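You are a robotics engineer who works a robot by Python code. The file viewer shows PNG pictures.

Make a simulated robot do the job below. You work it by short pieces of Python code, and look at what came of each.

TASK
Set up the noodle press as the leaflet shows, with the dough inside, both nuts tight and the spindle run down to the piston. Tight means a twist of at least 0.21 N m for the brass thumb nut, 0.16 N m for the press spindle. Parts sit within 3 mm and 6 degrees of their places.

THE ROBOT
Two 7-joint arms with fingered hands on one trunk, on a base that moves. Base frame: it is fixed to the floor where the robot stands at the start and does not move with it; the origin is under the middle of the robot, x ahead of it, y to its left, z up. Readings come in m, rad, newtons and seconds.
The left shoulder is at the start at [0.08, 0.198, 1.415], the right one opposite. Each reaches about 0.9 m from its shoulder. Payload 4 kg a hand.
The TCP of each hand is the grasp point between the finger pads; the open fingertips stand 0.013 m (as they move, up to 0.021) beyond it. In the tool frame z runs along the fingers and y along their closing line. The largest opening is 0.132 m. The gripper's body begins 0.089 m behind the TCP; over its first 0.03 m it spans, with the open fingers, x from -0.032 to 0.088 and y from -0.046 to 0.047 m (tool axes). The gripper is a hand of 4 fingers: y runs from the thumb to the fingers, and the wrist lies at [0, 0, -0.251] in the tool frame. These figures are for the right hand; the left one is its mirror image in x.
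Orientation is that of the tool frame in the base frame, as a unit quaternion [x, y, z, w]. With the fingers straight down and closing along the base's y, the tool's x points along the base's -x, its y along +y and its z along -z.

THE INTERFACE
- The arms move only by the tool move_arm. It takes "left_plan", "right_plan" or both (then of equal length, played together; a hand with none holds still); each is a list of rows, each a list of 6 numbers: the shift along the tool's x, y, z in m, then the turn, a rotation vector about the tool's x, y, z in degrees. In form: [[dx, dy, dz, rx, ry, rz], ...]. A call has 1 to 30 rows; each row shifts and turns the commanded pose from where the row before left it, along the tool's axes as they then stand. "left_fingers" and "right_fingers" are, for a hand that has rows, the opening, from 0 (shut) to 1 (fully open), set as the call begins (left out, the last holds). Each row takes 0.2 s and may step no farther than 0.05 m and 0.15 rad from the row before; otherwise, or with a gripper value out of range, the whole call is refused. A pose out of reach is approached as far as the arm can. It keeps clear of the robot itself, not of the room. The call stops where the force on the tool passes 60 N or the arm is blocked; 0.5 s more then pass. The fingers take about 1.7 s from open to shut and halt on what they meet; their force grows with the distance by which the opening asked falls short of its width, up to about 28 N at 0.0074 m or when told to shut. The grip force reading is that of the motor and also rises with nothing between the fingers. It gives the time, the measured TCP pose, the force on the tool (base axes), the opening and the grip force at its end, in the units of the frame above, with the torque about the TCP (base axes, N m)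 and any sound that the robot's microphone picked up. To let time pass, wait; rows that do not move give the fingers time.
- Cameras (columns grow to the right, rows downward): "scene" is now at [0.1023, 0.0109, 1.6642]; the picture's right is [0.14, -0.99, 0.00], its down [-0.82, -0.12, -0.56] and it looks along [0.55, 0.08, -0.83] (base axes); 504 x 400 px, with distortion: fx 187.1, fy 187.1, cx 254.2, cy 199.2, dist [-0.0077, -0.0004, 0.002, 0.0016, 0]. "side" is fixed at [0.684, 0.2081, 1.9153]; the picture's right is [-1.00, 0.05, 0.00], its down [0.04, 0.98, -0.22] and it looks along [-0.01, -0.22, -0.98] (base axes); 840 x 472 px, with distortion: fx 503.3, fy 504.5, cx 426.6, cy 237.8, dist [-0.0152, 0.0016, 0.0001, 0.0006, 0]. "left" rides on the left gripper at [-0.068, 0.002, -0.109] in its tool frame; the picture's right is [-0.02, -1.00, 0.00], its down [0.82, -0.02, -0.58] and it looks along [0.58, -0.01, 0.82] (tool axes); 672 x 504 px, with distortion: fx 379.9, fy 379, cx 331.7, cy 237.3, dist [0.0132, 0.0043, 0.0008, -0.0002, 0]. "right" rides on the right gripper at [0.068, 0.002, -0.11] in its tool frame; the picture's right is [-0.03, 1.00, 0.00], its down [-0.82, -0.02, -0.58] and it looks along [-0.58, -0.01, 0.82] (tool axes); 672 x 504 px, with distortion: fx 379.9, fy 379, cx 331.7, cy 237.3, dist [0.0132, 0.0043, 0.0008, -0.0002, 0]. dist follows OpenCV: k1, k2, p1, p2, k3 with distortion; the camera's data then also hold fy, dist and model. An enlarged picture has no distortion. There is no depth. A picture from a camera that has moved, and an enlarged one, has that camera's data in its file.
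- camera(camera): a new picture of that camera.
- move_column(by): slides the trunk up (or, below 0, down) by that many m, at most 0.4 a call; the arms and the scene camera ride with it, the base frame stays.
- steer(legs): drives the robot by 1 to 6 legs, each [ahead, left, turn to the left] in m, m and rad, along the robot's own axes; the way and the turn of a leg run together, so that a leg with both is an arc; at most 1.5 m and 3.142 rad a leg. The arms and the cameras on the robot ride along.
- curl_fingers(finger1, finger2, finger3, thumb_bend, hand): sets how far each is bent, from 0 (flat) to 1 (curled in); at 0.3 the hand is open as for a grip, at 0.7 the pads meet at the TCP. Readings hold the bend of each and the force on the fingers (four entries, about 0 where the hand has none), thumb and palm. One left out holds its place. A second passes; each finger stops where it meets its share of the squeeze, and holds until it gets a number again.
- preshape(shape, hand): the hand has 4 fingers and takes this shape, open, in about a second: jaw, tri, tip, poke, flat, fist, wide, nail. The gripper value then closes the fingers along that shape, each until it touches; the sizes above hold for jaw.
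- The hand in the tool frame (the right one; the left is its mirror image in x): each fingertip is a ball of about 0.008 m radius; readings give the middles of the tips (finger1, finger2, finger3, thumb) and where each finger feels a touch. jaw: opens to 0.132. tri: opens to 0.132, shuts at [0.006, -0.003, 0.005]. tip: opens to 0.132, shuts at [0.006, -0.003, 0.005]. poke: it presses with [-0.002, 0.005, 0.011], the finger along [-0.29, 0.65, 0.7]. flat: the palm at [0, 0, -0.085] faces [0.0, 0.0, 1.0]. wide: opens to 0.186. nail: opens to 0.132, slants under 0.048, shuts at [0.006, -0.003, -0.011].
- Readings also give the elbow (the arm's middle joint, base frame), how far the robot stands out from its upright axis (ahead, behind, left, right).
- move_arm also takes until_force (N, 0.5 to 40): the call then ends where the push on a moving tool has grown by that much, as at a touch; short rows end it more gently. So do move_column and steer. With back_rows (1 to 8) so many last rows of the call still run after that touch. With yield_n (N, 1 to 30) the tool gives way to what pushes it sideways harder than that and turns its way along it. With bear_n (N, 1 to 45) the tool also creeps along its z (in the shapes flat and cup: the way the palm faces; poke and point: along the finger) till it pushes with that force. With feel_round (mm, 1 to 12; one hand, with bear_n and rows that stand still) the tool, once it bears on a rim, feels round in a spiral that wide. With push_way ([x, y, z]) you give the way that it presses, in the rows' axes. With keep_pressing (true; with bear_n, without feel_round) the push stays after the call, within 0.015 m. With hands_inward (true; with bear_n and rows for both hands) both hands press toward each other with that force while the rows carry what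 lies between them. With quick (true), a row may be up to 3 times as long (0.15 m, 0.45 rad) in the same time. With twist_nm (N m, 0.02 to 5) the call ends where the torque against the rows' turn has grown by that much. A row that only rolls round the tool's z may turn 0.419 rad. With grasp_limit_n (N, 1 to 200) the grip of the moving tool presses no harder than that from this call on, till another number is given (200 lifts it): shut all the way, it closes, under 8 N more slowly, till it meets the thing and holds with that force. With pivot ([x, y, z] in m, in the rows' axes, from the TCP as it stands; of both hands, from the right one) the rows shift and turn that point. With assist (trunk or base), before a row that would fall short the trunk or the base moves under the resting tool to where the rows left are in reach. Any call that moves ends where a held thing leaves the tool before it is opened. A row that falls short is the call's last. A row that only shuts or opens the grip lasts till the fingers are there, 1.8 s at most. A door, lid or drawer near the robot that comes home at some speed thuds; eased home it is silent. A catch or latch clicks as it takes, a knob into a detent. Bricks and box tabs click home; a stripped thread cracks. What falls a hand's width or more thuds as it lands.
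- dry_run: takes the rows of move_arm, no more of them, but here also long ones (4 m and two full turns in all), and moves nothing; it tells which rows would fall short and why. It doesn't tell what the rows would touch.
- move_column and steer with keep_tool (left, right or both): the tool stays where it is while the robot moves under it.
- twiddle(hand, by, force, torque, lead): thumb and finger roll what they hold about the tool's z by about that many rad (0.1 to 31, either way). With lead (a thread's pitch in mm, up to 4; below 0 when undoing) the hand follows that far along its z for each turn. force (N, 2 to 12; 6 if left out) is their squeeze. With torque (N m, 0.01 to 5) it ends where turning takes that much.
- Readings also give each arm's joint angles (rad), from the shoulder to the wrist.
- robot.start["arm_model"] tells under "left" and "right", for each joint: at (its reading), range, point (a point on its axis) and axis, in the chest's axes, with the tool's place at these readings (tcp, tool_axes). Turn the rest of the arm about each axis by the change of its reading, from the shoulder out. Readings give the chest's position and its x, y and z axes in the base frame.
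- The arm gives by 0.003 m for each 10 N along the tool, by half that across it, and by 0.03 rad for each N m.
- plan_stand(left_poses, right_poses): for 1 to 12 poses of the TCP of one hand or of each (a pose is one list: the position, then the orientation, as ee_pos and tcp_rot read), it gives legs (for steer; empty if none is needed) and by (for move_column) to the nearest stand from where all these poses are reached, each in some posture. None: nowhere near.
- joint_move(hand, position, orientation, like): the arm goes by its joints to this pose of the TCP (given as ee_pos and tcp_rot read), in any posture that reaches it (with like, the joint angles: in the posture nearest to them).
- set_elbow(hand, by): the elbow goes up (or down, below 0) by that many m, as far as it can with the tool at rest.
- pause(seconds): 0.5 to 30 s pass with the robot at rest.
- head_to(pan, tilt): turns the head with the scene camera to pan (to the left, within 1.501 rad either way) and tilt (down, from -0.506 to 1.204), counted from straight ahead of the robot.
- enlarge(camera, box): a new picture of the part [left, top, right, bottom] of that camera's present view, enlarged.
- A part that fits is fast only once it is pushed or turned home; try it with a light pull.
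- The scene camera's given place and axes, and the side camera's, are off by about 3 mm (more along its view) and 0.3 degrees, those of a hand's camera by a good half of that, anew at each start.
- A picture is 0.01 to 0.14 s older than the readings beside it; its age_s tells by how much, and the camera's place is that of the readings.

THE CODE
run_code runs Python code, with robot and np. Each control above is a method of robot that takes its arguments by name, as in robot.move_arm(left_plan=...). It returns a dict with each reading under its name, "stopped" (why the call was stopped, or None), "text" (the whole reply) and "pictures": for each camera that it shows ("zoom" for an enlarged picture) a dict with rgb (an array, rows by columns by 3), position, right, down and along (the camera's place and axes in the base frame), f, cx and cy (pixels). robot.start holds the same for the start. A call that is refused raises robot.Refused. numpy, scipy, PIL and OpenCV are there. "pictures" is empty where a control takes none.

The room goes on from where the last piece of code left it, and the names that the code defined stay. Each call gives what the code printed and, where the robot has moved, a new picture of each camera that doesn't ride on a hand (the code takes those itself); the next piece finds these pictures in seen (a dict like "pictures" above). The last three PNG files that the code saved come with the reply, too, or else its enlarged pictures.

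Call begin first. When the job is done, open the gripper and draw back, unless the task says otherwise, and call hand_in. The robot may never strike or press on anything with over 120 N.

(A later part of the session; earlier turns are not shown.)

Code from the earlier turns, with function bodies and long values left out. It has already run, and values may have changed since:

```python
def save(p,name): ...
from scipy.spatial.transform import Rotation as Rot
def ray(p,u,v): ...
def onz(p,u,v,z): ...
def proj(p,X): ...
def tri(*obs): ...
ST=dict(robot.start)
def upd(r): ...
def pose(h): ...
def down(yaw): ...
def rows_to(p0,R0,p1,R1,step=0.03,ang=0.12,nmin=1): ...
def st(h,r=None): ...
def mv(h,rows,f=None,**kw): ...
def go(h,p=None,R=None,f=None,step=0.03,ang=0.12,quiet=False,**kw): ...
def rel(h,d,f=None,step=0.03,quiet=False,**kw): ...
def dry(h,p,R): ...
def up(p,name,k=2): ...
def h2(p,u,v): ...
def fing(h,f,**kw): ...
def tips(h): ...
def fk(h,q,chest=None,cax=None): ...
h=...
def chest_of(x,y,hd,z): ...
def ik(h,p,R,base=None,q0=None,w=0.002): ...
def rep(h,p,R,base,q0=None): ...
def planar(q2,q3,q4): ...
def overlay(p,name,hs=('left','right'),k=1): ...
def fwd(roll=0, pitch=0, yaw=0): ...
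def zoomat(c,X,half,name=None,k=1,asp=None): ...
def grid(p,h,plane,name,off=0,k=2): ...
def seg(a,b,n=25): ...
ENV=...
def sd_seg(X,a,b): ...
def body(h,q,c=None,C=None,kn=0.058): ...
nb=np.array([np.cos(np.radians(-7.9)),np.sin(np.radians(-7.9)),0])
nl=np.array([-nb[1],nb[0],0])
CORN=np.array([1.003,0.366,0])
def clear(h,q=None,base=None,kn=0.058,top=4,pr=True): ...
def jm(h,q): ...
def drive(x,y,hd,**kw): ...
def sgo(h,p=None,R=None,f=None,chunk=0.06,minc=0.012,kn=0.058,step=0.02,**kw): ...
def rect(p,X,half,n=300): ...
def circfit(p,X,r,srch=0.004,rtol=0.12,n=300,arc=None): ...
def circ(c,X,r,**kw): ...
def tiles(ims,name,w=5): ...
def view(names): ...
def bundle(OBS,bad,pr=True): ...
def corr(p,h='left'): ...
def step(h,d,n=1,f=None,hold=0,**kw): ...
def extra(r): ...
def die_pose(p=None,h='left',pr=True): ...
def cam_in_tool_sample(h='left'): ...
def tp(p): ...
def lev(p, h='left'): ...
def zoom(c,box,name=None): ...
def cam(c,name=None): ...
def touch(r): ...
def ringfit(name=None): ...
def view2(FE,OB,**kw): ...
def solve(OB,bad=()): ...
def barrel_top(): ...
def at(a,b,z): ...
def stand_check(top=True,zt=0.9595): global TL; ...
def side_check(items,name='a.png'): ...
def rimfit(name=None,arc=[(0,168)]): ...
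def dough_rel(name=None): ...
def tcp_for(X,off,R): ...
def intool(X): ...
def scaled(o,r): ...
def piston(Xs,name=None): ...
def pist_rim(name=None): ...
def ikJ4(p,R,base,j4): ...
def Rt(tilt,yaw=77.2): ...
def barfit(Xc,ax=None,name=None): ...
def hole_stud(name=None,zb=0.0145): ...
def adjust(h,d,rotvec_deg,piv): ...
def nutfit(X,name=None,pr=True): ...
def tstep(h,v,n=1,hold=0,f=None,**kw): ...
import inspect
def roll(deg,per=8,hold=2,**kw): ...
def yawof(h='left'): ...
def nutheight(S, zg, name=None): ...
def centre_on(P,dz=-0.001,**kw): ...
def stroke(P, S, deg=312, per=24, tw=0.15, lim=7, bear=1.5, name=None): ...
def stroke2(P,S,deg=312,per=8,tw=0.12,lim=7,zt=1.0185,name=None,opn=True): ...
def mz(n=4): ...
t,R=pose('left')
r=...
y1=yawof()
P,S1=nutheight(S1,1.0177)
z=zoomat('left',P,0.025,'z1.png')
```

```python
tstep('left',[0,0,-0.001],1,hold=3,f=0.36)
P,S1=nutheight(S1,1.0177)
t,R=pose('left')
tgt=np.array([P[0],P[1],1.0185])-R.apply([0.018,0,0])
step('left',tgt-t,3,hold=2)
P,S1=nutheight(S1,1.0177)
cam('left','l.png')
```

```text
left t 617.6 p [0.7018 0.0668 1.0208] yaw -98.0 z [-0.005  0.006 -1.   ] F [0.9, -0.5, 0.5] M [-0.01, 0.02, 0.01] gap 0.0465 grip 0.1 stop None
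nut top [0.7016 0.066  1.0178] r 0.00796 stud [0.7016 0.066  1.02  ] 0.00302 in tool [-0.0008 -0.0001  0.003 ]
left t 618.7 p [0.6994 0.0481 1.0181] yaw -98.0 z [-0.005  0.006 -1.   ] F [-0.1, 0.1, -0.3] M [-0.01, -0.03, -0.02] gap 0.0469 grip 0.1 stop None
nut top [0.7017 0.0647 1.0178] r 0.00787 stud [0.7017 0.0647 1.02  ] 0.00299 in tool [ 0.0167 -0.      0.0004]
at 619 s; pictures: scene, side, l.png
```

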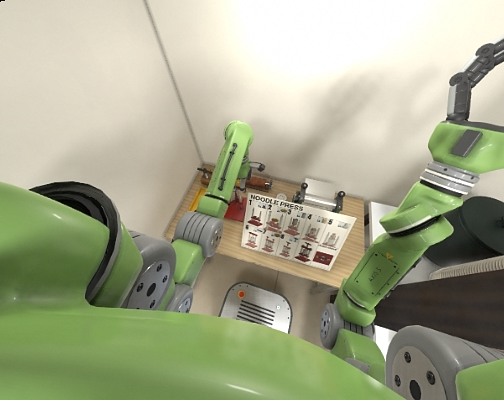

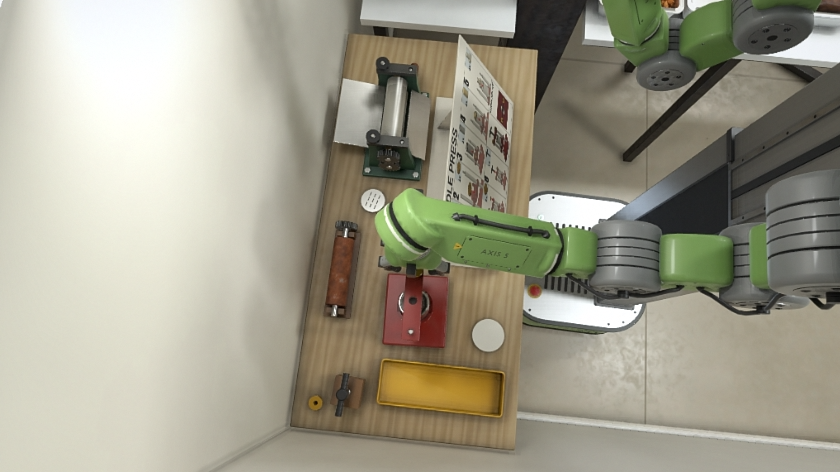

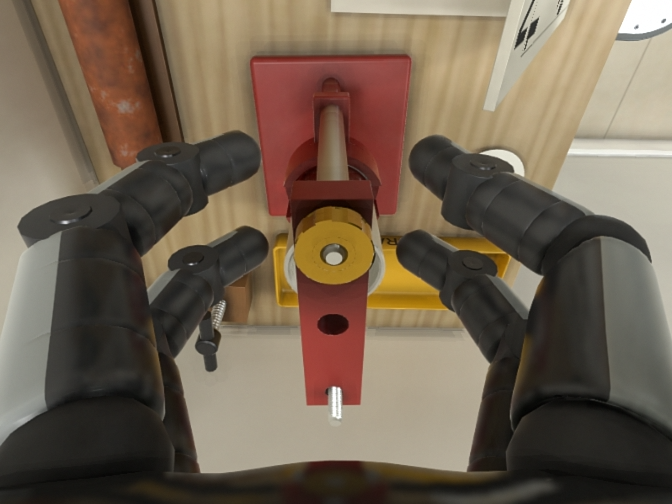

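```python
def mzp(P,n=3):
    v=[]
    for i in range(n):
        r=upd(robot.pause(seconds=0.5));t=np.array(ST['left_ee_pos']);F=np.array(r['left_mean force'])
        v.append(ST['left_moment'][2]+np.cross(t-np.array(P),F)[2])
    return round(float(np.mean(v)),3),np.round(v,2),F
tstep('left',[-0.0012,0,0],1,hold=1)
P,S1=nutheight(S1,1.0177)
r=tstep('left',[0,0,0],1,hold=3,f=0.0,grasp_limit_n=200); tips('left'); touch(r)
print(mzp(P))
piv=[float(x) for x in intool(P)]
for k in range(8):
    r=mv('left',[[0,0,0,0,0,1.0]]*3,twist_nm=0.35,pivot=[piv[0],piv[1],0]);st('left');m=mzp(P);print(m,ST['left_fingertips'],ST['left_finger forces'])
    if r['stopped'] or m[0]>0.31: break
extra(r)
z=zoomat('left',P,0.03,'z1.png')
```

```text
left t 619.2 p [0.6991 0.0469 1.0186] yaw -98.0 z [-0.005  0.006 -1.   ] F [0.6, -0.5, -0.7] M [0.01, 0.01, -0.01] gap 0.0469 grip 0.0 stop None
nut top [0.7014 0.0649 1.0179] r 0.008 stud [0.7012 0.0649 1.02  ] 0.003 in tool [ 0.0181 -0.0003  0.0008]
left t 625.0 p [0.6986 0.0468 1.017 ] yaw -97.6 z [-0.004  0.005 -1.   ] F [0.8, 0.8, -2.8] M [-0.04, 0.03, 0.17] gap 0.005 grip 28.0 stop None
jaw gap 0.005 bend [0.71, 0.64, 0.64, 0.7] tips [[-0.0177, 0.0068, 0.0041], [0.0173, 0.0188, 0.0039], [0.0182, -0.0195, 0.0041], [-0.0182, -0.0019, 0.0037]] ff [0.0, 24.5, 23.5, 0.0, 0.0, 0.0]
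['left_touch: [-, [0.0171, 0.0149, 0.0046], [0.0201, -0.0147, 0.0038], -]']
(0.187, array([0.18, 0.17, 0.21]), array([ 0.53,  0.07, -2.13]))
left t 627.4 p [0.6977 0.0458 1.0169] yaw -100.1 z [-0.001  0.002 -1.   ] F [2.1, 0.3, -3.8] M [-0.08, 0.0, 0.18] gap 0.005 grip 27.8 stop None
(0.227, array([0.2 , 0.23, 0.25]), array([ 1.15,  0.5 , -3.39])) [[-0.0177, 0.0068, 0.0041], [0.0176, 0.0188, 0.0047], [0.018, -0.0196, 0.004], [-0.0182, -0.0019, 0.0037]] [0.0, 26.3, 25.4, 0.0, 0.0, 0.0]
left t 629.9 p [0.6959 0.0431 1.0185] yaw -103.6 z [ 0.004 -0.005 -1.   ] F [-2.6, -5.1, -0.9] M [-0.01, 0.03, 0.02] gap 0.0051 grip 28.5 stop None
(-0.018, array([-0.  , -0.04, -0.01]), array([-1.59, -5.7 , -3.17])) [[-0.0177, 0.0068, 0.0041], [0.0185, 0.017, 0.0038], [0.0181, -0.0188, 0.005], [-0.0182, -0.0019, 0.0037]] [0.0, 22.8, 23.1, 0.1, 0.1, 0.0]
left t 632.2 p [0.6961 0.0427 1.0166] yaw -107.0 z [ 0.002 -0.003 -1.   ] F [-3.0, -7.6, -2.4] M [-0.08, 0.03, 0.07] gap 0.005 grip 27.7 stop None
(0.067, array([0.06, 0.07, 0.07]), array([-1.28, -7.67, -3.01])) [[-0.0177, 0.0068, 0.0041], [0.0185, 0.017, 0.0038], [0.0181, -0.0188, 0.005], [-0.0182, -0.0019, 0.0037]] [0.0, 23.2, 23.2, 0.0, 0.1, 0.0]
left t 634.7 p [0.6937 0.0419 1.018 ] yaw -110.0 z [ 0.001 -0.002 -1.   ] F [-2.4, -9.3, -1.1] M [-0.07, 0.03, 0.14] gap 0.005 grip 27.7 stop None
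(0.164, array([0.14, 0.18, 0.17]), array([-3.05, -9.16, -1.68])) [[-0.0177, 0.0068, 0.0041], [0.0185, 0.017, 0.0038], [0.0181, -0.0188, 0.005], [-0.0182, -0.0019, 0.0037]] [0.0, 22.6, 24.5, 0.0, 0.0, 0.0]
left t 637.1 p [0.6928 0.043  1.0188] yaw -112.4 z [-0.004 -0.005 -1.   ] F [-5.0, -9.2, -1.0] M [-0.05, 0.03, 0.24] gap 0.0045 grip 27.9 stop None
(0.208, array([0.19, 0.2 , 0.24]), array([-4.93, -9.27, -0.82])) [[-0.0177, 0.0068, 0.0041], [0.0182, 0.0163, 0.004], [0.0181, -0.0188, 0.005], [-0.0182, -0.0019, 0.0037]] [0.1, 22.0, 26.4, 0.0, 0.1, 0.1]
left t 639.4 p [0.6913 0.0424 1.0171] yaw -115.5 z [-0.006 -0.002 -1.   ] F [-5.7, -9.2, -1.0] M [-0.05, 0.04, 0.3] gap 0.0045 grip 28.2 stop None
(0.233, array([0.22, 0.24, 0.24]), array([-5.7 , -9.57, -0.77])) [[-0.0177, 0.0068, 0.0041], [0.0182, 0.0163, 0.004], [0.0181, -0.0188, 0.005], [-0.0182, -0.0019, 0.0037]] [0.0, 22.1, 26.9, 0.0, 0.1, 0.0]
left t 642.0 p [0.6907 0.042  1.0181] yaw -118.4 z [ 0.    -0.004 -1.   ] F [-6.7, -12.7, -3.0] M [-0.08, 0.02, 0.34] gap 0.0045 grip 28.1 stop None
(0.314, array([0.3 , 0.34, 0.3 ]), array([ -6.92, -12.06,  -1.62])) [[-0.0177, 0.0068, 0.0041], [0.0182, 0.0163, 0.004], [0.0185, -0.0188, 0.0042], [-0.0182, -0.0019, 0.0037]] [0.1, 22.8, 29.1, 0.0, 0.0, 0.1]
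   > left joints allow a turn about the tool's z of: [3.84, -2.618]
at 643 s; pictures: scene, side, z1.png
```

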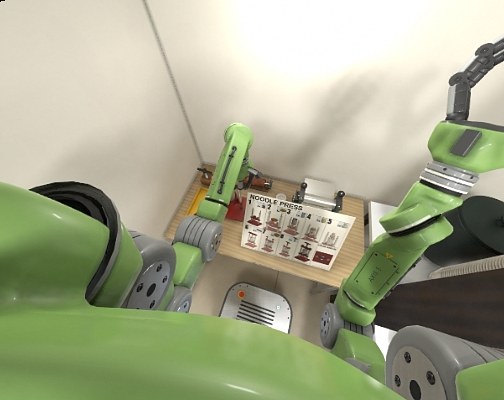

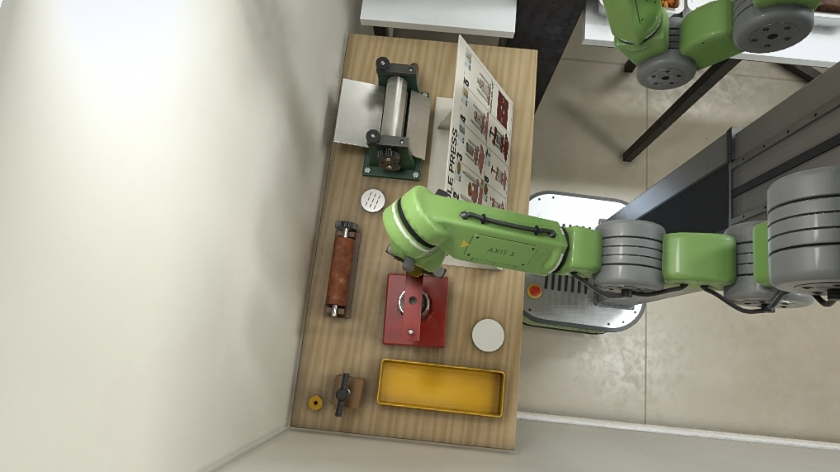

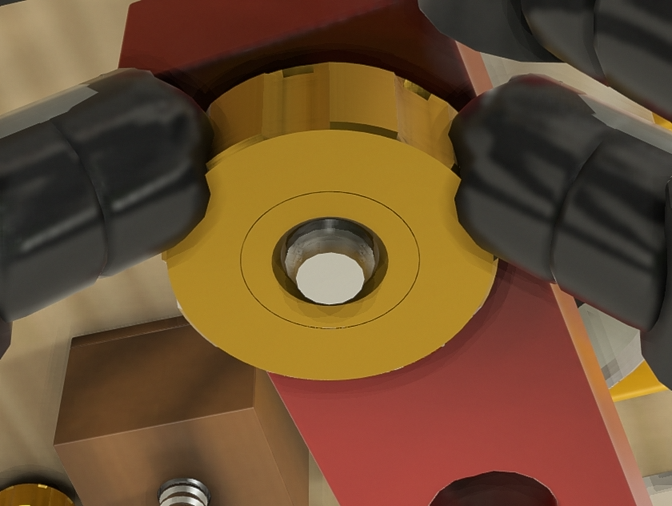

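```python
r=tstep('left',[0,0,0],1,hold=4,f=0.34); extra(r)
step('left',[0.004,0.008,0.05],5,hold=1)
P,S1=nutheight(S1,1.0177)
z=zoomat('left',P,0.025,'z1.png')
cam('left','l.png')
print(ENV.keys())
```

```text
left t 646.4 p [0.6899 0.0423 1.0164] yaw -118.2 z [-0.001 -0.005 -1.   ] F [0.4, 0.6, 0.1] M [0.0, 0.03, -0.05] gap 0.0451 grip 0.1 stop None
   > left joints allow a turn about the tool's z of: [3.84, -2.443]
left t 648.0 p [0.6959 0.0554 1.0679] yaw -119.1 z [ 0.005  0.003 -1.   ] F [0.9, 0.0, -0.5] M [-0.01, 0.01, 0.0] gap 0.0451 grip 0.0 stop None
nut top [0.7024 0.0643 1.0178] r 0.00784 stud [0.7024 0.0643 1.02  ] 0.00298 in tool [0.0107 0.0012 0.0501]
dict_keys(['postL', 'postR', 'studL', 'studR', 'leaflet', 'handle', 'hub', 'strut', 'bar', 'barrel', 'roller'])
at 648 s; pictures: scene, side, z1.png, l.png
```

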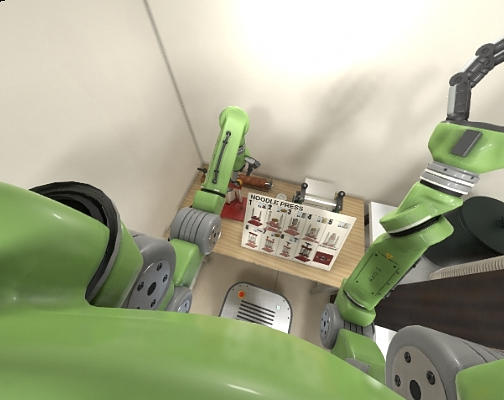

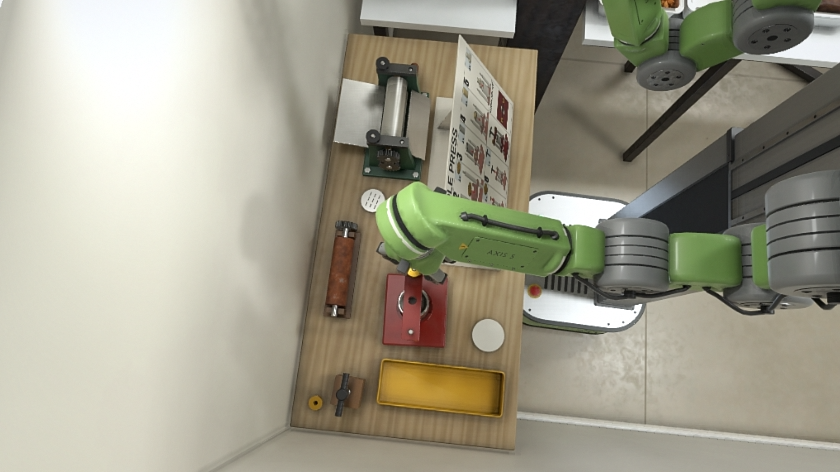

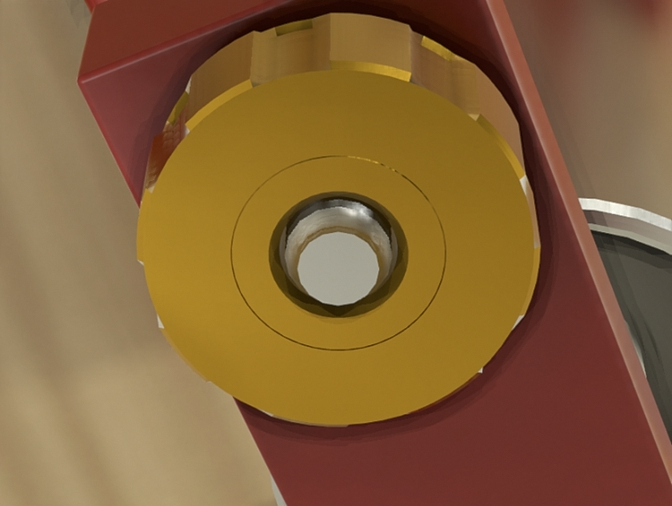

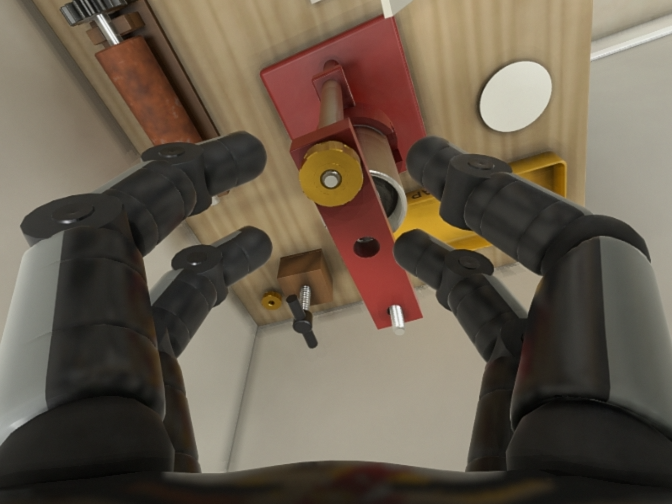

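```python
print(CORN,nb,nl)
N2=np.array([0.932,0.312,0.7745])
print((CORN-N2)@nb,(CORN-N2)@nl)
for k,(X,r_) in ENV.items(): print(k,np.round(X[0],3),np.round(X[-1],3),len(X),r_)
print(ST['left_joint angles'],ST['chest position'])
```

```text
[1.003 0.366 0.   ] [ 0.9905 -0.1374  0.    ] [0.1374 0.9905 0.    ]
0.06290416640391386 0.06324607378350605
postL [0.712 0.177 0.77 ] [0.712 0.177 0.985] 60 0.008
postR [0.7   0.065 0.77 ] [0.7   0.065 0.985] 60 0.008
studL [0.712 0.177 0.985] [0.712 0.177 1.017] 25 0.004
studR [0.7   0.065 0.985] [0.7   0.065 1.017] 25 0.004
leaflet [0.652 0.014 1.021] [ 0.44  -0.385  0.76 ] 1750 0.003
handle [0.85  0.25  0.861] [0.866 0.328 0.861] 25 0.008
hub [0.858 0.287 0.8  ] [0.858 0.287 0.86 ] 25 0.014
strut [ 0.67  -0.069  0.762] [ 0.61 -0.06  0.91] 30 0.003
bar [0.69  0.053 0.993] [0.723 0.19  0.993] 80 0.007
barrel [0.706 0.122 0.86 ] [0.706 0.122 0.95 ] 25 0.036
roller [0.879 0.1   0.801] [ 0.856 -0.045  0.801] 25 0.023
[0.028, -0.236, 1.461, 0.737, 1.03, -2.562, 0.672] [0.1596, -0.0645, 1.4244]
at 648 s; pictures: none, as the robot has not moved
```

```python
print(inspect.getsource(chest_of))
def tiltR(yaw,a,b):
    # wrist leans away from the back wall by a deg and from the left wall by b deg
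    return Rot.from_rotvec(np.radians(-a)*nl+np.radians(b)*nb)*down(yaw)
print(tiltR(-98,3,3).apply([0,0,-1]))
ENV['nutR']=(np.array([[0.7008,0.0653,1.008]]),0.017)
for base in [(0.33,0.05,-10),(0.31,0.04,-10),(0.30,0.02,-10)]:
    for a,b in [(0,0),(3,2),(4,3)]:
        R=tiltR(-98,a,b);p=N2+[0,0,0.001]
        q,e,_,_=ik('left',p,R,base=base)
        print(base,a,b,'err',round(e,4));clear('left',q,base=base,kn=0.052,top=5)
```

```text
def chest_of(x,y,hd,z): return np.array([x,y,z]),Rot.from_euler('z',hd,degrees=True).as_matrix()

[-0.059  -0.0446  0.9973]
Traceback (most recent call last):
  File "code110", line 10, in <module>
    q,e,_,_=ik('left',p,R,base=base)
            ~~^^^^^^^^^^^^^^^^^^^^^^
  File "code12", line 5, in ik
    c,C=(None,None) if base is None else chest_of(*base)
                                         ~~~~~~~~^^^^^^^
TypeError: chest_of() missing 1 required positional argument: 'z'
at 648 s; pictures: none, as the robot has not moved
```

```python
for base in [(0.33,0.05,-10,1.42),(0.31,0.04,-10,1.40),(0.30,0.02,-10,1.38),(0.33,0.05,-10,1.38)]:
    for a,b in [(0,0),(3,2),(4,3)]:
        R=tiltR(-98,a,b);p=N2+[0,0,0.001]
        q,e,_,_=ik('left',p,R,base=base)
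        print(base,a,b,'err',round(e,4));clear('left',q,base=base,kn=0.052,top=5)
```

```text
(0.33, 0.05, -10, 1.42) 0 0 err 0.0002
  q [ 0.34  0.56  0.21  0.39  0.39 -1.37  0.08] pitch 24 chest z 1.4244 [(0.001, 'f+1-1', 'hub'), (0.002, 'f+1+1', 'backwall'), (0.002, 'f-1+1', 'backwall'), (0.002, 'g+1+1', 'backwall'), (0.002, 'g+1-1', 'hub')]
(0.33, 0.05, -10, 1.42) 3 2 err 0.0001
  q [ 0.33  0.42  0.34  0.44  0.36 -1.35  0.09] pitch 21 chest z 1.4244 [(-0.002, 'f+1-1', 'hub'), (-0.002, 'g+1-1', 'hub'), (0.004, 'f+1+1', 'backwall'), (0.004, 'f-1+1', 'backwall'), (0.005, 'g+1+1', 'backwall')]
(0.33, 0.05, -10, 1.42) 4 3 err 0.0001
  q [ 0.32  0.38  0.38  0.45  0.34 -1.33  0.1 ] pitch 21 chest z 1.4244 [(-0.003, 'f+1-1', 'hub'), (-0.003, 'g+1-1', 'hub'), (0.005, 'f+1+1', 'backwall'), (0.005, 'f-1+1', 'backwall'), (0.006, 'g+1+1', 'backwall')]
(0.31, 0.04, -10, 1.4) 0 0 err 0.0003
  q [ 0.35  0.68  0.12  0.37  0.39 -1.38  0.08] pitch 23 chest z 1.4244 [(0.001, 'f+1-1', 'hub'), (0.001, 'g+1-1', 'hub'), (0.002, 'f+1+1', 'backwall'), (0.002, 'f-1+1', 'backwall'), (0.002, 'g+1+1', 'backwall')]
(0.31, 0.04, -10, 1.4) 3 2 err 0.0001
  q [ 0.34  0.51  0.3   0.41  0.37 -1.37  0.09] pitch 20 chest z 1.4244 [(-0.002, 'f+1-1', 'hub'), (-0.002, 'g+1-1', 'hub'), (0.004, 'f+1+1', 'backwall'), (0.004, 'f-1+1', 'backwall'), (0.005, 'g+1+1', 'backwall')]
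(0.31, 0.04, -10, 1.4) 4 3 err 0.0001
  q [ 0.34  0.46  0.34  0.43  0.35 -1.36  0.09] pitch 19 chest z 1.4244 [(-0.003, 'f+1-1', 'hub'), (-0.003, 'g+1-1', 'hub'), (0.005, 'f+1+1', 'backwall'), (0.005, 'f-1+1', 'backwall'), (0.006, 'g+1+1', 'backwall')]
(0.3, 0.02, -10, 1.38) 0 0 err 0.0003
  q [ 0.39  0.71  0.13  0.37  0.41 -1.43  0.06] pitch 21 chest z 1.4244 [(0.001, 'f+1-1', 'hub'), (0.001, 'g+1-1', 'hub'), (0.002, 'f+1+1', 'backwall'), (0.002, 'f-1+1', 'backwall'), (0.002, 'g+1+1', 'backwall')]
(0.3, 0.02, -10, 1.38) 3 2 err 0.0001
  q [ 0.38  0.54  0.31  0.41  0.39 -1.42  0.07] pitch 18 chest z 1.4244 [(-0.002, 'f+1-1', 'hub'), (-0.002, 'g+1-1', 'hub'), (0.004, 'f+1+1', 'backwall'), (0.004, 'f-1+1', 'backwall'), (0.005, 'g+1+1', 'backwall')]
(0.3, 0.02, -10, 1.38) 4 3 err 0.0001
  q [ 0.37  0.49  0.35  0.43  0.38 -1.42  0.08] pitch 17 chest z 1.4244 [(-0.003, 'f+1-1', 'hub'), (-0.003, 'g+1-1', 'hub'), (0.005, 'f+1+1', 'backwall'), (0.005, 'f-1+1', 'backwall'), (0.006, 'g+1+1', 'backwall')]
(0.33, 0.05, -10, 1.38) 0 0 err 0.0001
  q [ 0.34  0.38  0.47  0.46  0.46 -1.56  0.16] pitch 15 chest z 1.4244 [(0.001, 'f+1+1', 'backwall'), (0.001, 'f+1-1', 'hub'), (0.001, 'f-1+1', 'backwall'), (0.002, 'g+1+1', 'backwall'), (0.002, 'g+1-1', 'hub')]
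(0.33, 0.05, -10, 1.38) 3 2 err 0.0001
  q [ 0.33  0.27  0.55  0.51  0.43 -1.52  0.15] pitch 13 chest z 1.4244 [(-0.002, 'f+1-1', 'hub'), (-0.002, 'g+1-1', 'hub'), (0.004, 'f+1+1', 'backwall'), (0.004, 'f-1+1', 'backwall'), (0.005, 'g+1+1', 'backwall')]
(0.33, 0.05, -10, 1.38) 4 3 err 0.0001
  q [ 0.32  0.24  0.58  0.53  0.41 -1.5   0.16] pitch 13 chest z 1.4244 [(-0.003, 'f+1-1', 'hub'), (-0.003, 'g+1-1', 'hub'), (0.005, 'f+1+1', 'backwall'), (0.005, 'f-1+1', 'backwall'), (0.006, 'g+1+1', 'backwall')]
at 648 s; pictures: none, as the robot has not moved
```

```python
ok=sgo('left',[0.72,0.07,1.10],down(-98),f=0.15,kn=0.046)
if ok: ok=sgo('left',[0.83,0.17,1.10],down(-98),kn=0.046)
if ok:
    drive(0.27,0.02,-10,keep_tool='left'); st('left'); clear('left',kn=0.046)
cam('left','l.png')
```

```text
left t 649.3 p [0.7211 0.0699 1.0989] yaw -97.7 z [-0.011  0.001 -1.   ] F [0.4, 0.0, -0.6] M [-0.04, 0.0, 0.02] gap 0.021 grip 0.0 stop None
  q [ 0.07 -0.09  1.54  0.49  1.03 -2.56  1.  ] pitch -22 chest z 1.4243 [(0.087, 'g+1-1', 'nutR'), (0.089, 'g-1-1', 'nutR'), (0.091, 'g+1-1', 'studR'), (0.094, 'g-1-1', 'studR')]
left t 652.6 p [0.8298 0.1714 1.1007] yaw -97.9 z [-0.001  0.002 -1.   ] F [0.5, 0.7, -0.5] M [0.0, -0.01, 0.02] gap 0.0191 grip 0.1 stop None
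  q [ 0.27  0.54  0.95  0.37  0.88 -2.36  0.65] pitch -16 chest z 1.4241 [(0.091, 'f+1+1', 'backwall'), (0.091, 'f-1+1', 'backwall'), (0.091, 'wrist', 'backwall'), (0.092, 'g+1+1', 'backwall')]
base [0.2708, 0.0156, -0.175] None
left t 656.1 p [0.8286 0.1713 1.1026] yaw -97.9 z [ 0.002  0.004 -1.   ] F [-0.1, 0.3, -0.2] M [0.0, 0.04, -0.01] gap 0.0191 grip 0.1 stop None
  q [ 0.11 -0.14  1.6   0.48  1.   -2.52  0.93] pitch -21 chest z 1.4225 [(0.09, 'f+1+1', 'backwall'), (0.09, 'f-1+1', 'backwall'), (0.09, 'wrist', 'backwall'), (0.091, 'g+1+1', 'backwall')]
at 656 s; pictures: scene, side, l.png
```

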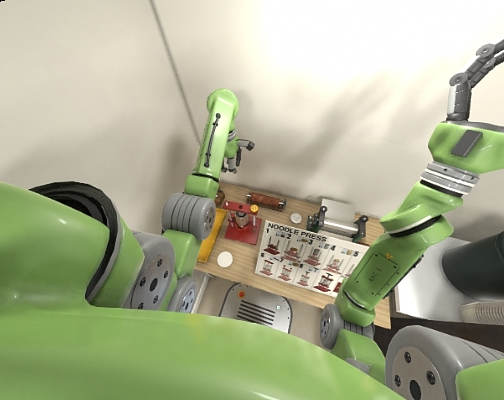

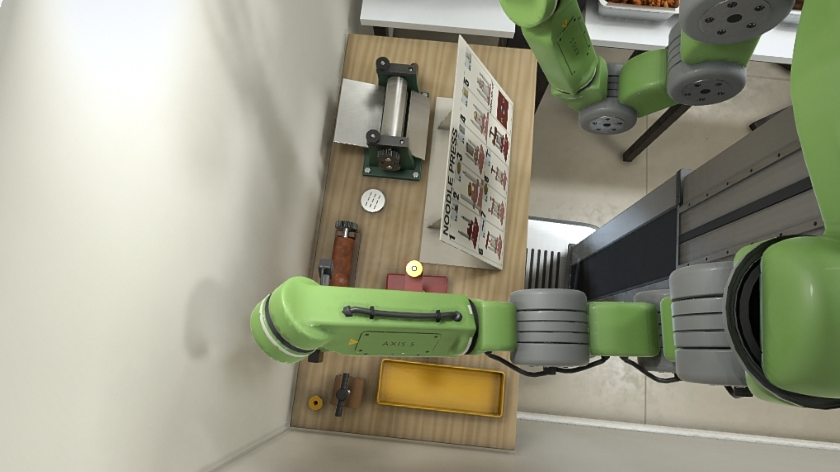

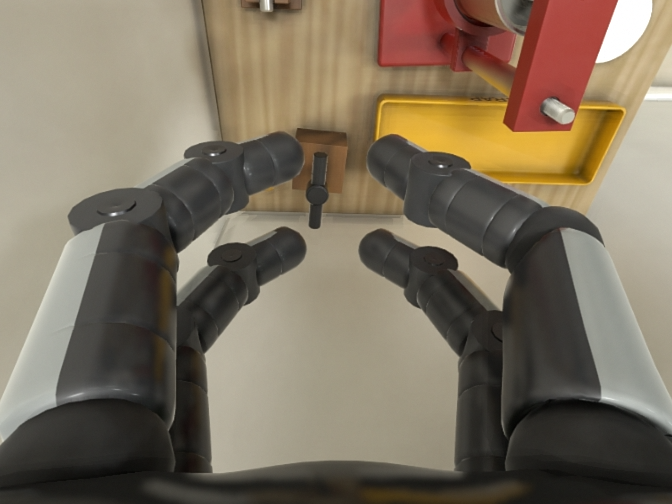

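```python
ok=sgo('left',[0.905,0.27,1.03],tiltR(-98,2,2),kn=0.046)
if ok:
    drive(0.32,0.045,-10,keep_tool='left'); st('left'); clear('left',kn=0.046)
    ok=sgo('left',[0.915,0.285,0.94],tiltR(-98,2,2),kn=0.046)
cam('left','l.png')
```

```text
left t 659.5 p [0.9057 0.2686 1.0292] yaw -98.1 z [ 0.036  0.029 -0.999] F [0.1, -0.3, 0.3] M [-0.04, -0.03, 0.01] gap 0.0191 grip 0.1 stop None
  q [ 0.3   0.22  1.06  0.51  0.74 -2.19  0.5 ] pitch -13 chest z 1.423 [(0.031, 'f+1+1', 'backwall'), (0.031, 'f-1+1', 'backwall'), (0.031, 'g-1+1', 'backwall'), (0.032, 'g+1+1', 'backwall')]
base [0.3225, 0.049, -0.173] None
left t 661.1 p [0.9072 0.2712 1.0292] yaw -98.0 z [ 0.042  0.031 -0.999] F [-0.3, -1.0, 0.2] M [-0.02, 0.02, -0.01] gap 0.0191 grip 0.1 stop None
  q [ 0.25 -0.08  1.3   0.63  0.79 -2.26  0.6 ] pitch -16 chest z 1.4243 [(0.031, 'f+1+1', 'backwall'), (0.031, 'f-1+1', 'backwall'), (0.031, 'g+1+1', 'backwall'), (0.031, 'g-1+1', 'backwall')]
left t 663.1 p [0.9153 0.2835 0.9393] yaw -98.0 z [ 0.042  0.031 -0.999] F [0.6, 0.1, 0.1] M [-0.03, 0.0, 0.01] gap 0.0191 grip 0.0 stop None
  q [ 0.27  0.02  1.02  0.62  0.62 -1.97  0.4 ] pitch -5 chest z 1.4232 [(0.024, 'f+1+1', 'backwall'), (0.024, 'f-1+1', 'backwall'), (0.024, 'g+1+1', 'backwall'), (0.024, 'g-1+1', 'backwall')]
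at 663 s; pictures: scene, side, l.png
```

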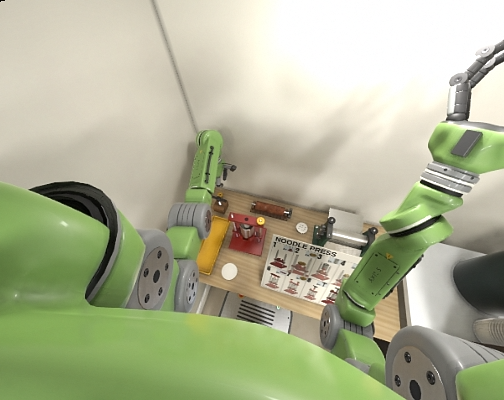

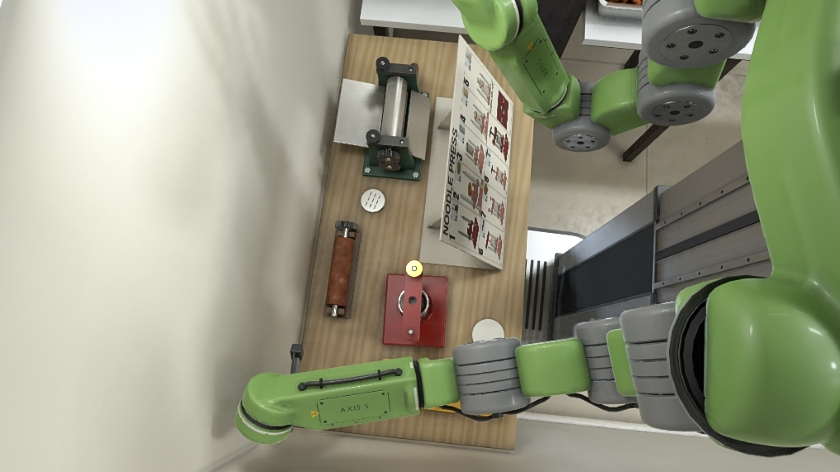

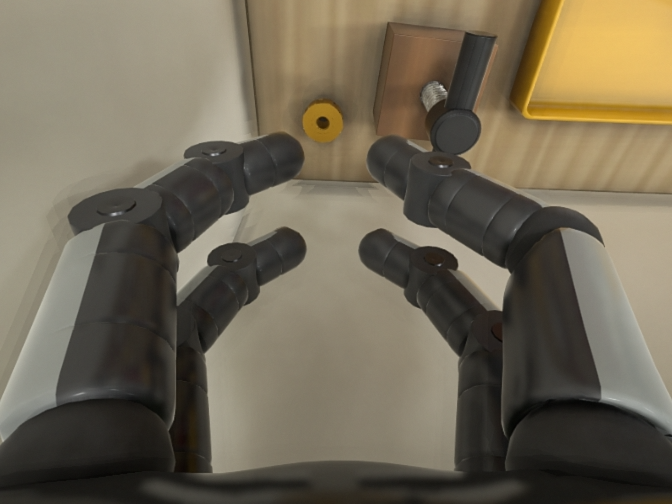

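```python
Y=nutfit(np.array([0.932,0.312,0.7745]),'z2.png')
p=cam('left')
z=zoom('left',[230,10,510,220],'z1.png')
import sys
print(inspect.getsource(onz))
for uv in [(246,10),(252,60),(259,120),(330,181),(420,186),(560,190)]:
    X=onz(p,uv,0.76); print(uv,X,'back',round((X-Y)@nb,4),'left',round((X-Y)@nl,4))
h=circ('left',np.array([0.8585,0.2873,0.872]),0.012,rtol=0.25,srch=0.006); print(h[0],h[1]); tiles([h[2]],'z3.png')
```

```text
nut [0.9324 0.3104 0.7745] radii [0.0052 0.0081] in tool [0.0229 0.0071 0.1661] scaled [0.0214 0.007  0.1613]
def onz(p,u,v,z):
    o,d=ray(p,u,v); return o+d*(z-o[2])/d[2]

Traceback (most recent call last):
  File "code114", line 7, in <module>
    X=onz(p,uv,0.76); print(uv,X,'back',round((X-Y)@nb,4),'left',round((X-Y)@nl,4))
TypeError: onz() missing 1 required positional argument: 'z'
at 663 s; pictures: z2.png, z1.png
```

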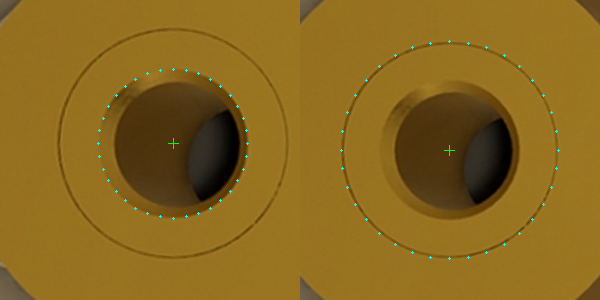

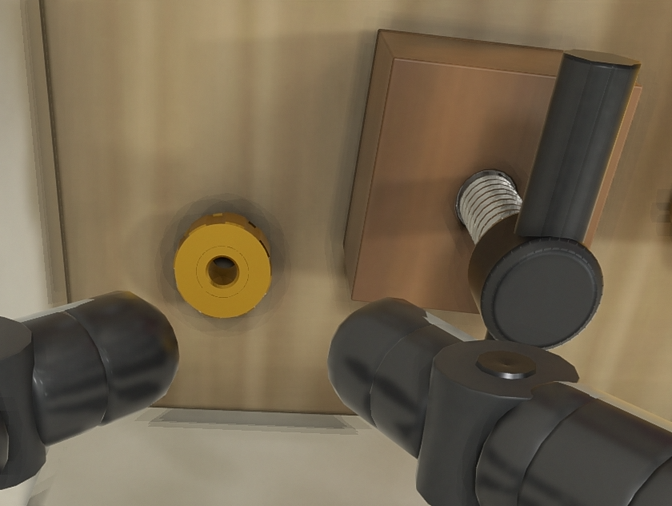

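```python
for uv in [(28,0),(42,150),(57,300),(43,0),(72,300),(160,408),(350,418),(160,425)]:
    X=onz(z,*uv,0.76); print(uv,X,'back',round((X-Y)@nb,4),'left',round((X-Y)@nl,4))
for uv in [(392,58),(352,300),(640,88)]:
    X=onz(z,*uv,0.806); print('block',uv,X,'back',round((X-Y)@nb,4),'left',round((X-Y)@nl,4))
X=onz(z,380,30,0.76); print('block foot',X,round((X-Y)@nb,4),round((X-Y)@nl,4))
h=circ('left',np.array([0.8585,0.2873,0.872]),0.012,rtol=0.25,srch=0.006); print(h[0],h[1],(h[0]-Y)@nb,(h[0]-Y)@nl); tiles([h[2]],'z3.png')
HUBPIC=[h[3]]; ZSP=z
N2=Y.copy()
```

```text
(28, 0) [0.9765 0.2345 0.76  ] back 0.0541 left -0.0691
(42, 150) [0.9826 0.2729 0.76  ] back 0.0549 left -0.0303
(57, 300) [0.9896 0.3191 0.76  ] back 0.0554 left 0.0165
(43, 0) [0.9724 0.235  0.76  ] back 0.05 left -0.0692
(72, 300) [0.9846 0.3197 0.76  ] back 0.0504 left 0.0164
(160, 408) [0.9627 0.3623 0.76  ] back 0.0229 left 0.0555
(350, 418) [0.896  0.3731 0.76  ] back -0.0447 left 0.0571
(160, 425) [0.964  0.3691 0.76  ] back 0.0231 left 0.0624
block (392, 58) [0.8825 0.2524 0.806 ] back -0.0416 left -0.0643
block (352, 300) [0.8948 0.3106 0.806 ] back -0.0373 left -0.005
block (640, 88) [0.8246 0.2656 0.806 ] back -0.1007 left -0.0592
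block foot [0.8815 0.253  0.76  ] -0.0426 -0.0639
[0.8603 0.2865 0.872 ] 0.011776183620557039 -0.06818826343371473 -0.03357008656540742
at 663 s; pictures: z3.png
```

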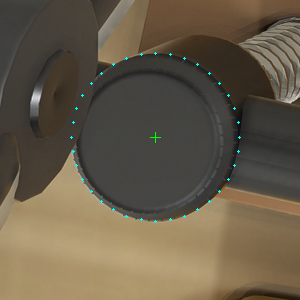

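```python
ok=sgo('left',[0.912,0.283,0.94],tiltR(-145,1,3),f=0.2,kn=0.047)
if ok: ok=sgo('left',[0.912,0.283,0.94],tiltR(167,0.5,3),kn=0.047)
p2=cam('left','l.png')
z2=zoomat('left',np.array([0.8603,0.2865,0.865]),0.07,'z1.png')
```

```text
left t 665.6 p [0.9124 0.2837 0.9399] yaw -145.1 z [ 0.027  0.048 -0.998] F [0.3, -0.4, 0.1] M [0.0, 0.03, 0.04] gap 0.0257 grip 0.1 stop None
  q [ 0.26  0.04  0.95  0.7   0.63 -2.03 -0.38] pitch -6 chest z 1.4232 [(0.026, 'f-1+1', 'backwall'), (0.026, 'g-1+1', 'backwall'), (0.029, 'wrist', 'backwall'), (0.037, 'fore', 'backwall')]
left t 668.2 p [0.9118 0.282  0.9398] yaw 167.0 z [ 0.017  0.046 -0.999] F [-0.4, 0.0, -0.7] M [0.0, -0.04, -0.01] gap 0.0257 grip 0.0 stop None
  q [ 0.26  0.07  0.87  0.77  0.66 -2.08 -1.18] pitch -8 chest z 1.4231 [(0.027, 'wrist', 'backwall'), (0.03, 'box', 'backwall'), (0.035, 'fore', 'backwall'), (0.04, 'f+1-1', 'leftwall')]
at 668 s; pictures: scene, side, l.png, z1.png
```

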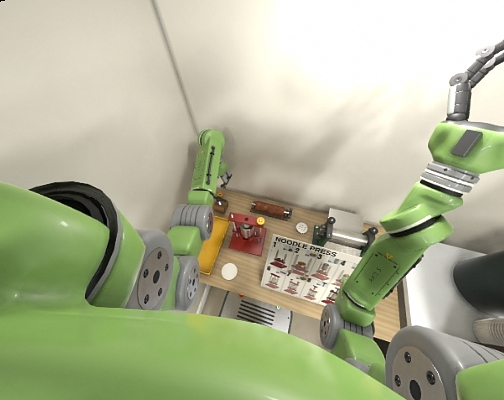

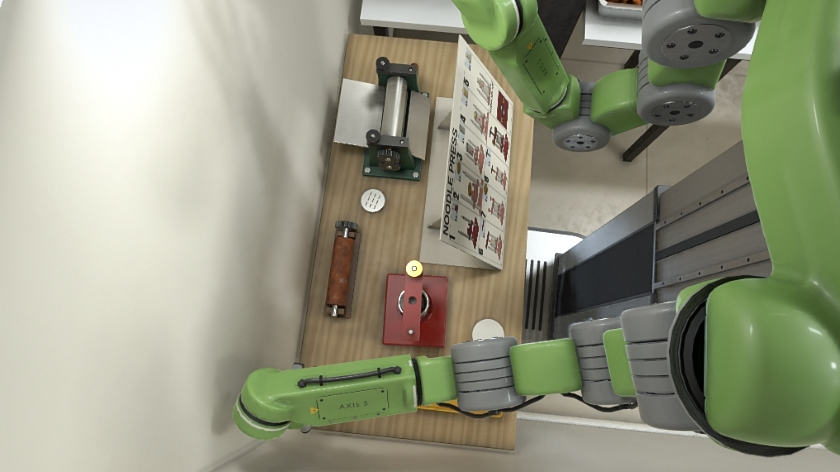

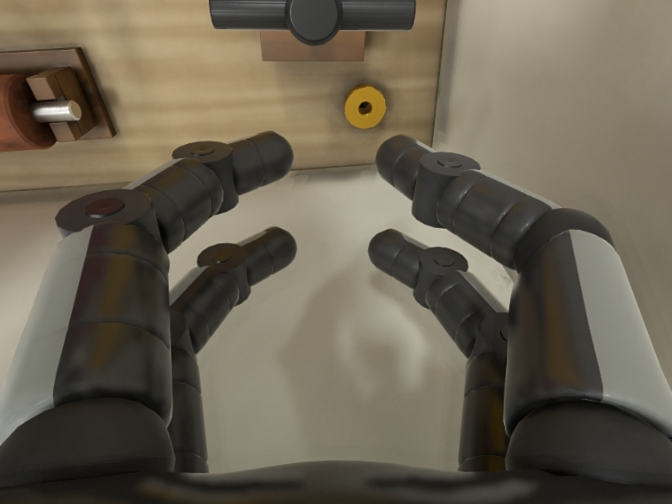

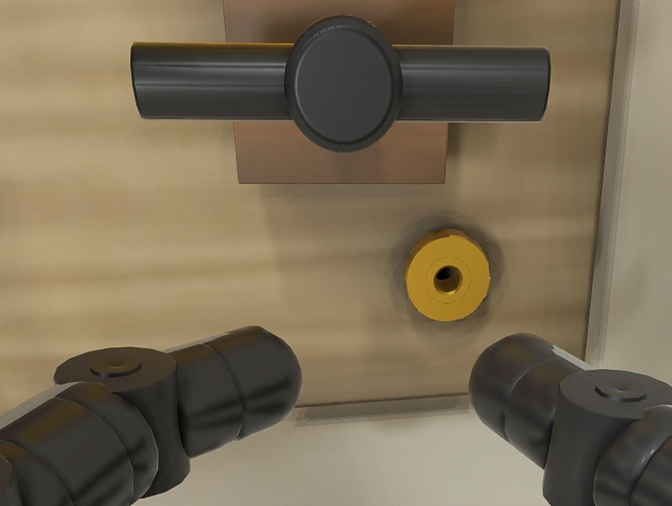

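```python
def tri2(a,b):
    o1,d1=a;o2,d2=b;d1=d1/np.linalg.norm(d1);d2=d2/np.linalg.norm(d2)
    k=np.linalg.lstsq(np.c_[d1,-d2],o2-o1,rcond=None)[0];A=o1+k[0]*d1;B=o2+k[1]*d2
    return (A+B)/2,np.linalg.norm(A-B)
print('hub top',tri2(ray(ZSP,543,295),ray(z2,344,84)))
print('nut top',tri2(ray(ZSP,222,270),ray(z2,448,279)))
print('block corner',tri2(ray(ZSP,392,58),ray(z2,239,183)),tri2(ray(ZSP,352,300),ray(z2,444,183)))
print('handle end top',tri2(ray(ZSP,601,65),ray(z2,131,78)))
for uv in [(135,80),(547,84),(200,43),(200,119),(500,46),(500,122),(286,84),(402,84)]:
    X=onz(z2,*uv,0.861);print(uv,X,round((X-N2)@nb,4),round((X-N2)@nl,4))
for uv in [(613,150),(600,150),(400,400),(400,415),(630,150)]:
    X=onz(z2,*uv,0.76);print(uv,X,round((X-N2)@nb,4),round((X-N2)@nl,4))
```

```text
hub top (array([0.8581, 0.2889, 0.8657]), np.float64(0.0006259819862995146))
nut top (array([0.9324, 0.3105, 0.7718]), np.float64(0.0009010498383880651))
block corner (array([0.8816, 0.2528, 0.8018]), np.float64(0.0011762873252205036)) (array([0.8943, 0.3114, 0.8032]), np.float64(0.0009493506205970068))
handle end top (array([0.8491, 0.2473, 0.8625]), np.float64(0.003166916187577465))
(135, 80) [0.8484 0.2467 0.861 ] -0.0745 -0.0747
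(547, 84) [0.8673 0.3308 0.861 ] -0.0673 0.0112
(200, 43) [0.8451 0.2619 0.861 ] -0.0799 -0.0601
(200, 119) [0.858  0.2573 0.861 ] -0.0665 -0.0629
(500, 46) [0.8584 0.3217 0.861 ] -0.0749 0.0011
(500, 122) [0.8723 0.3201 0.861 ] -0.0609 0.0013
(286, 84) [0.8556 0.2769 0.861 ] -0.0715 -0.0438
(402, 84) [0.8608 0.3006 0.861 ] -0.0696 -0.0195
(613, 150) [0.9053 0.3732 0.76  ] -0.0355 0.0585
(600, 150) [0.9043 0.3688 0.76  ] -0.0359 0.054
(400, 400) [0.9795 0.2843 0.76  ] 0.0502 -0.0194
(400, 415) [0.9861 0.283  0.76  ] 0.0569 -0.0198
(630, 150) [0.9066 0.3789 0.76  ] -0.0351 0.0643
at 668 s; pictures: none, as the robot has not moved
```

```python
ENV['handle']=(np.linspace([0.8495,0.252,0.860],[0.866,0.325,0.860],25),0.007)
ENV['hub']=(np.linspace([0.8581,0.2889,0.85],[0.8581,0.2889,0.859],5),0.012)
ENV['block']=(np.vstack([np.linspace([0.8816,0.2528,zz],[0.8946,0.311,zz],25) for zz in (0.77,0.78,0.79,0.80,0.806)]),0.0)
RN=tiltR(166,0.5,3)
ok=sgo('left',N2+[0,0,0.125],RN,f=0.2,kn=0.047,minc=0.004)
if ok:
    Y=nutfit(N2)
    r=step('left',[0,0,-0.05],10,until_force=2.5); clear('left',kn=0.047); extra(r)
    Y=nutfit(Y)
cam('left','l.png')
```

```text
left t 669.4 p [0.9317 0.3123 0.9003] yaw 166.0 z [ 0.018  0.05  -0.999] F [0.5, -0.5, -0.2] M [0.04, -0.03, -0.01] gap 0.0257 grip 0.0 stop None
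  q [ 0.31  0.23  0.7   0.64  0.55 -1.87 -1.36] pitch 0 chest z 1.4247 [(0.009, 'f+1-1', 'leftwall'), (0.009, 'g+1-1', 'leftwall'), (0.01, 'wrist', 'backwall'), (0.012, 'f-1-1', 'leftwall')]
nut [0.9317 0.3108 0.7745] radii [0.0053 0.008 ] in tool [-0.0004  0.0082  0.1255] scaled [0.     0.0082 0.1268]
left t 671.8 p [0.9321 0.3115 0.8497] yaw 166.0 z [ 0.018  0.05  -0.999] F [-0.5, -0.8, -0.8] M [0.0, -0.01, 0.02] gap 0.0257 grip 0.1 stop None
  q [ 0.31  0.31  0.53  0.58  0.46 -1.68 -1.44] pitch 8 chest z 1.4247 [(0.009, 'f+1-1', 'leftwall'), (0.01, 'g+1-1', 'leftwall'), (0.011, 'wrist', 'backwall'), (0.013, 'f-1-1', 'leftwall')]
   > left joints allow a turn about the tool's z of: [1.571, -4.538]
nut [0.9325 0.3107 0.7745] radii [0.0053 0.008 ] in tool [0.0001 0.0046 0.0751] scaled [0.0005 0.0046 0.0759]
at 672 s; pictures: scene, side, l.png
```

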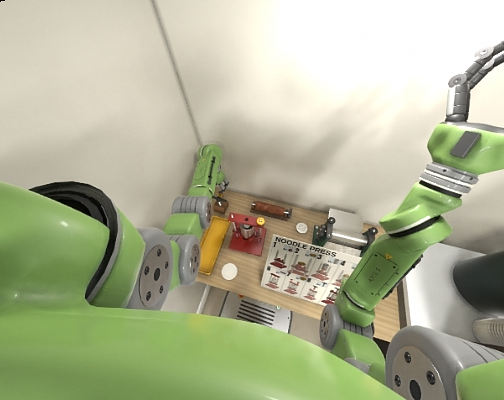

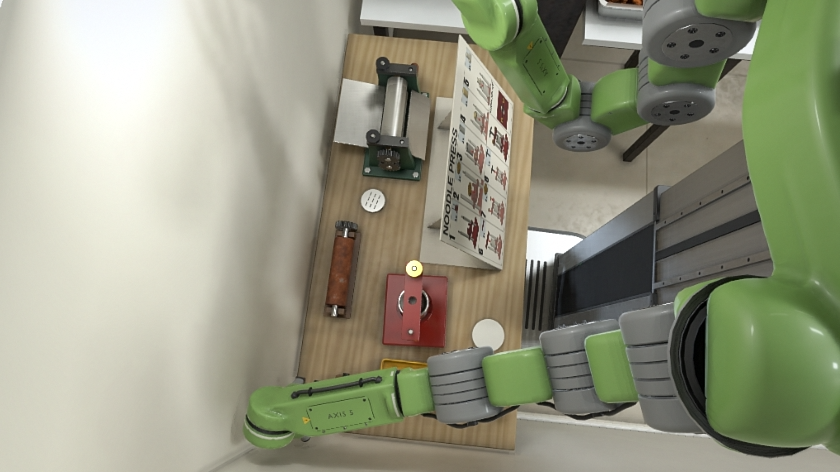

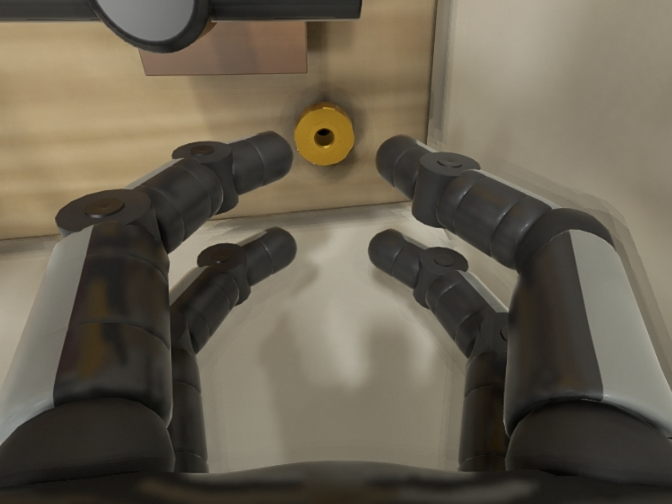

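```python
t,R=pose('left')
q,e,_,_=ik('left',Y+[0,0,0.002],RN);clear('left',q,kn=0.047,top=8)
r=step('left',[Y[0]-t[0],Y[1]-t[1]-0.0005,0.797-t[2]],11,until_force=2.5); clear('left',kn=0.047,top=6); extra(r)
Y=nutfit(Y)
cam('left','l.png')
```

```text
q [ 0.31  0.62  0.12  0.39  0.31 -1.31 -1.56] pitch 25 chest z 1.4247 [(0.009, 'cam', 'handle'), (0.009, 'f+1-1', 'leftwall'), (0.009, 'g+1+1', 'block'), (0.009, 'wrist', 'backwall'), (0.01, 'g+1-1', 'leftwall'), (0.012, 'box', 'backwall'), (0.013, 'f-1-1', 'leftwall'), (0.014, 'g-1-1', 'leftwall')]
left t 674.6 p [0.9323 0.3085 0.7966] yaw 166.0 z [ 0.017  0.054 -0.998] F [-0.5, -0.2, 0.0] M [0.02, 0.02, 0.02] gap 0.0257 grip 0.0 stop None
  q [ 0.31  0.48  0.3   0.46  0.36 -1.44 -1.52] pitch 19 chest z 1.4247 [(0.009, 'wrist', 'backwall'), (0.01, 'g+1+1', 'block'), (0.011, 'f+1-1', 'leftwall'), (0.012, 'g+1-1', 'leftwall'), (0.013, 'box', 'backwall'), (0.015, 'f-1-1', 'leftwall')]
   > left joints allow a turn about the tool's z of: [1.396, -4.538]
nut [0.9318 0.3095 0.7745] radii [0.0053 0.008 ] in tool [-0.0008  0.0004  0.0221] scaled [-0.0005  0.0004  0.0226]
at 675 s; pictures: scene, side, l.png
```

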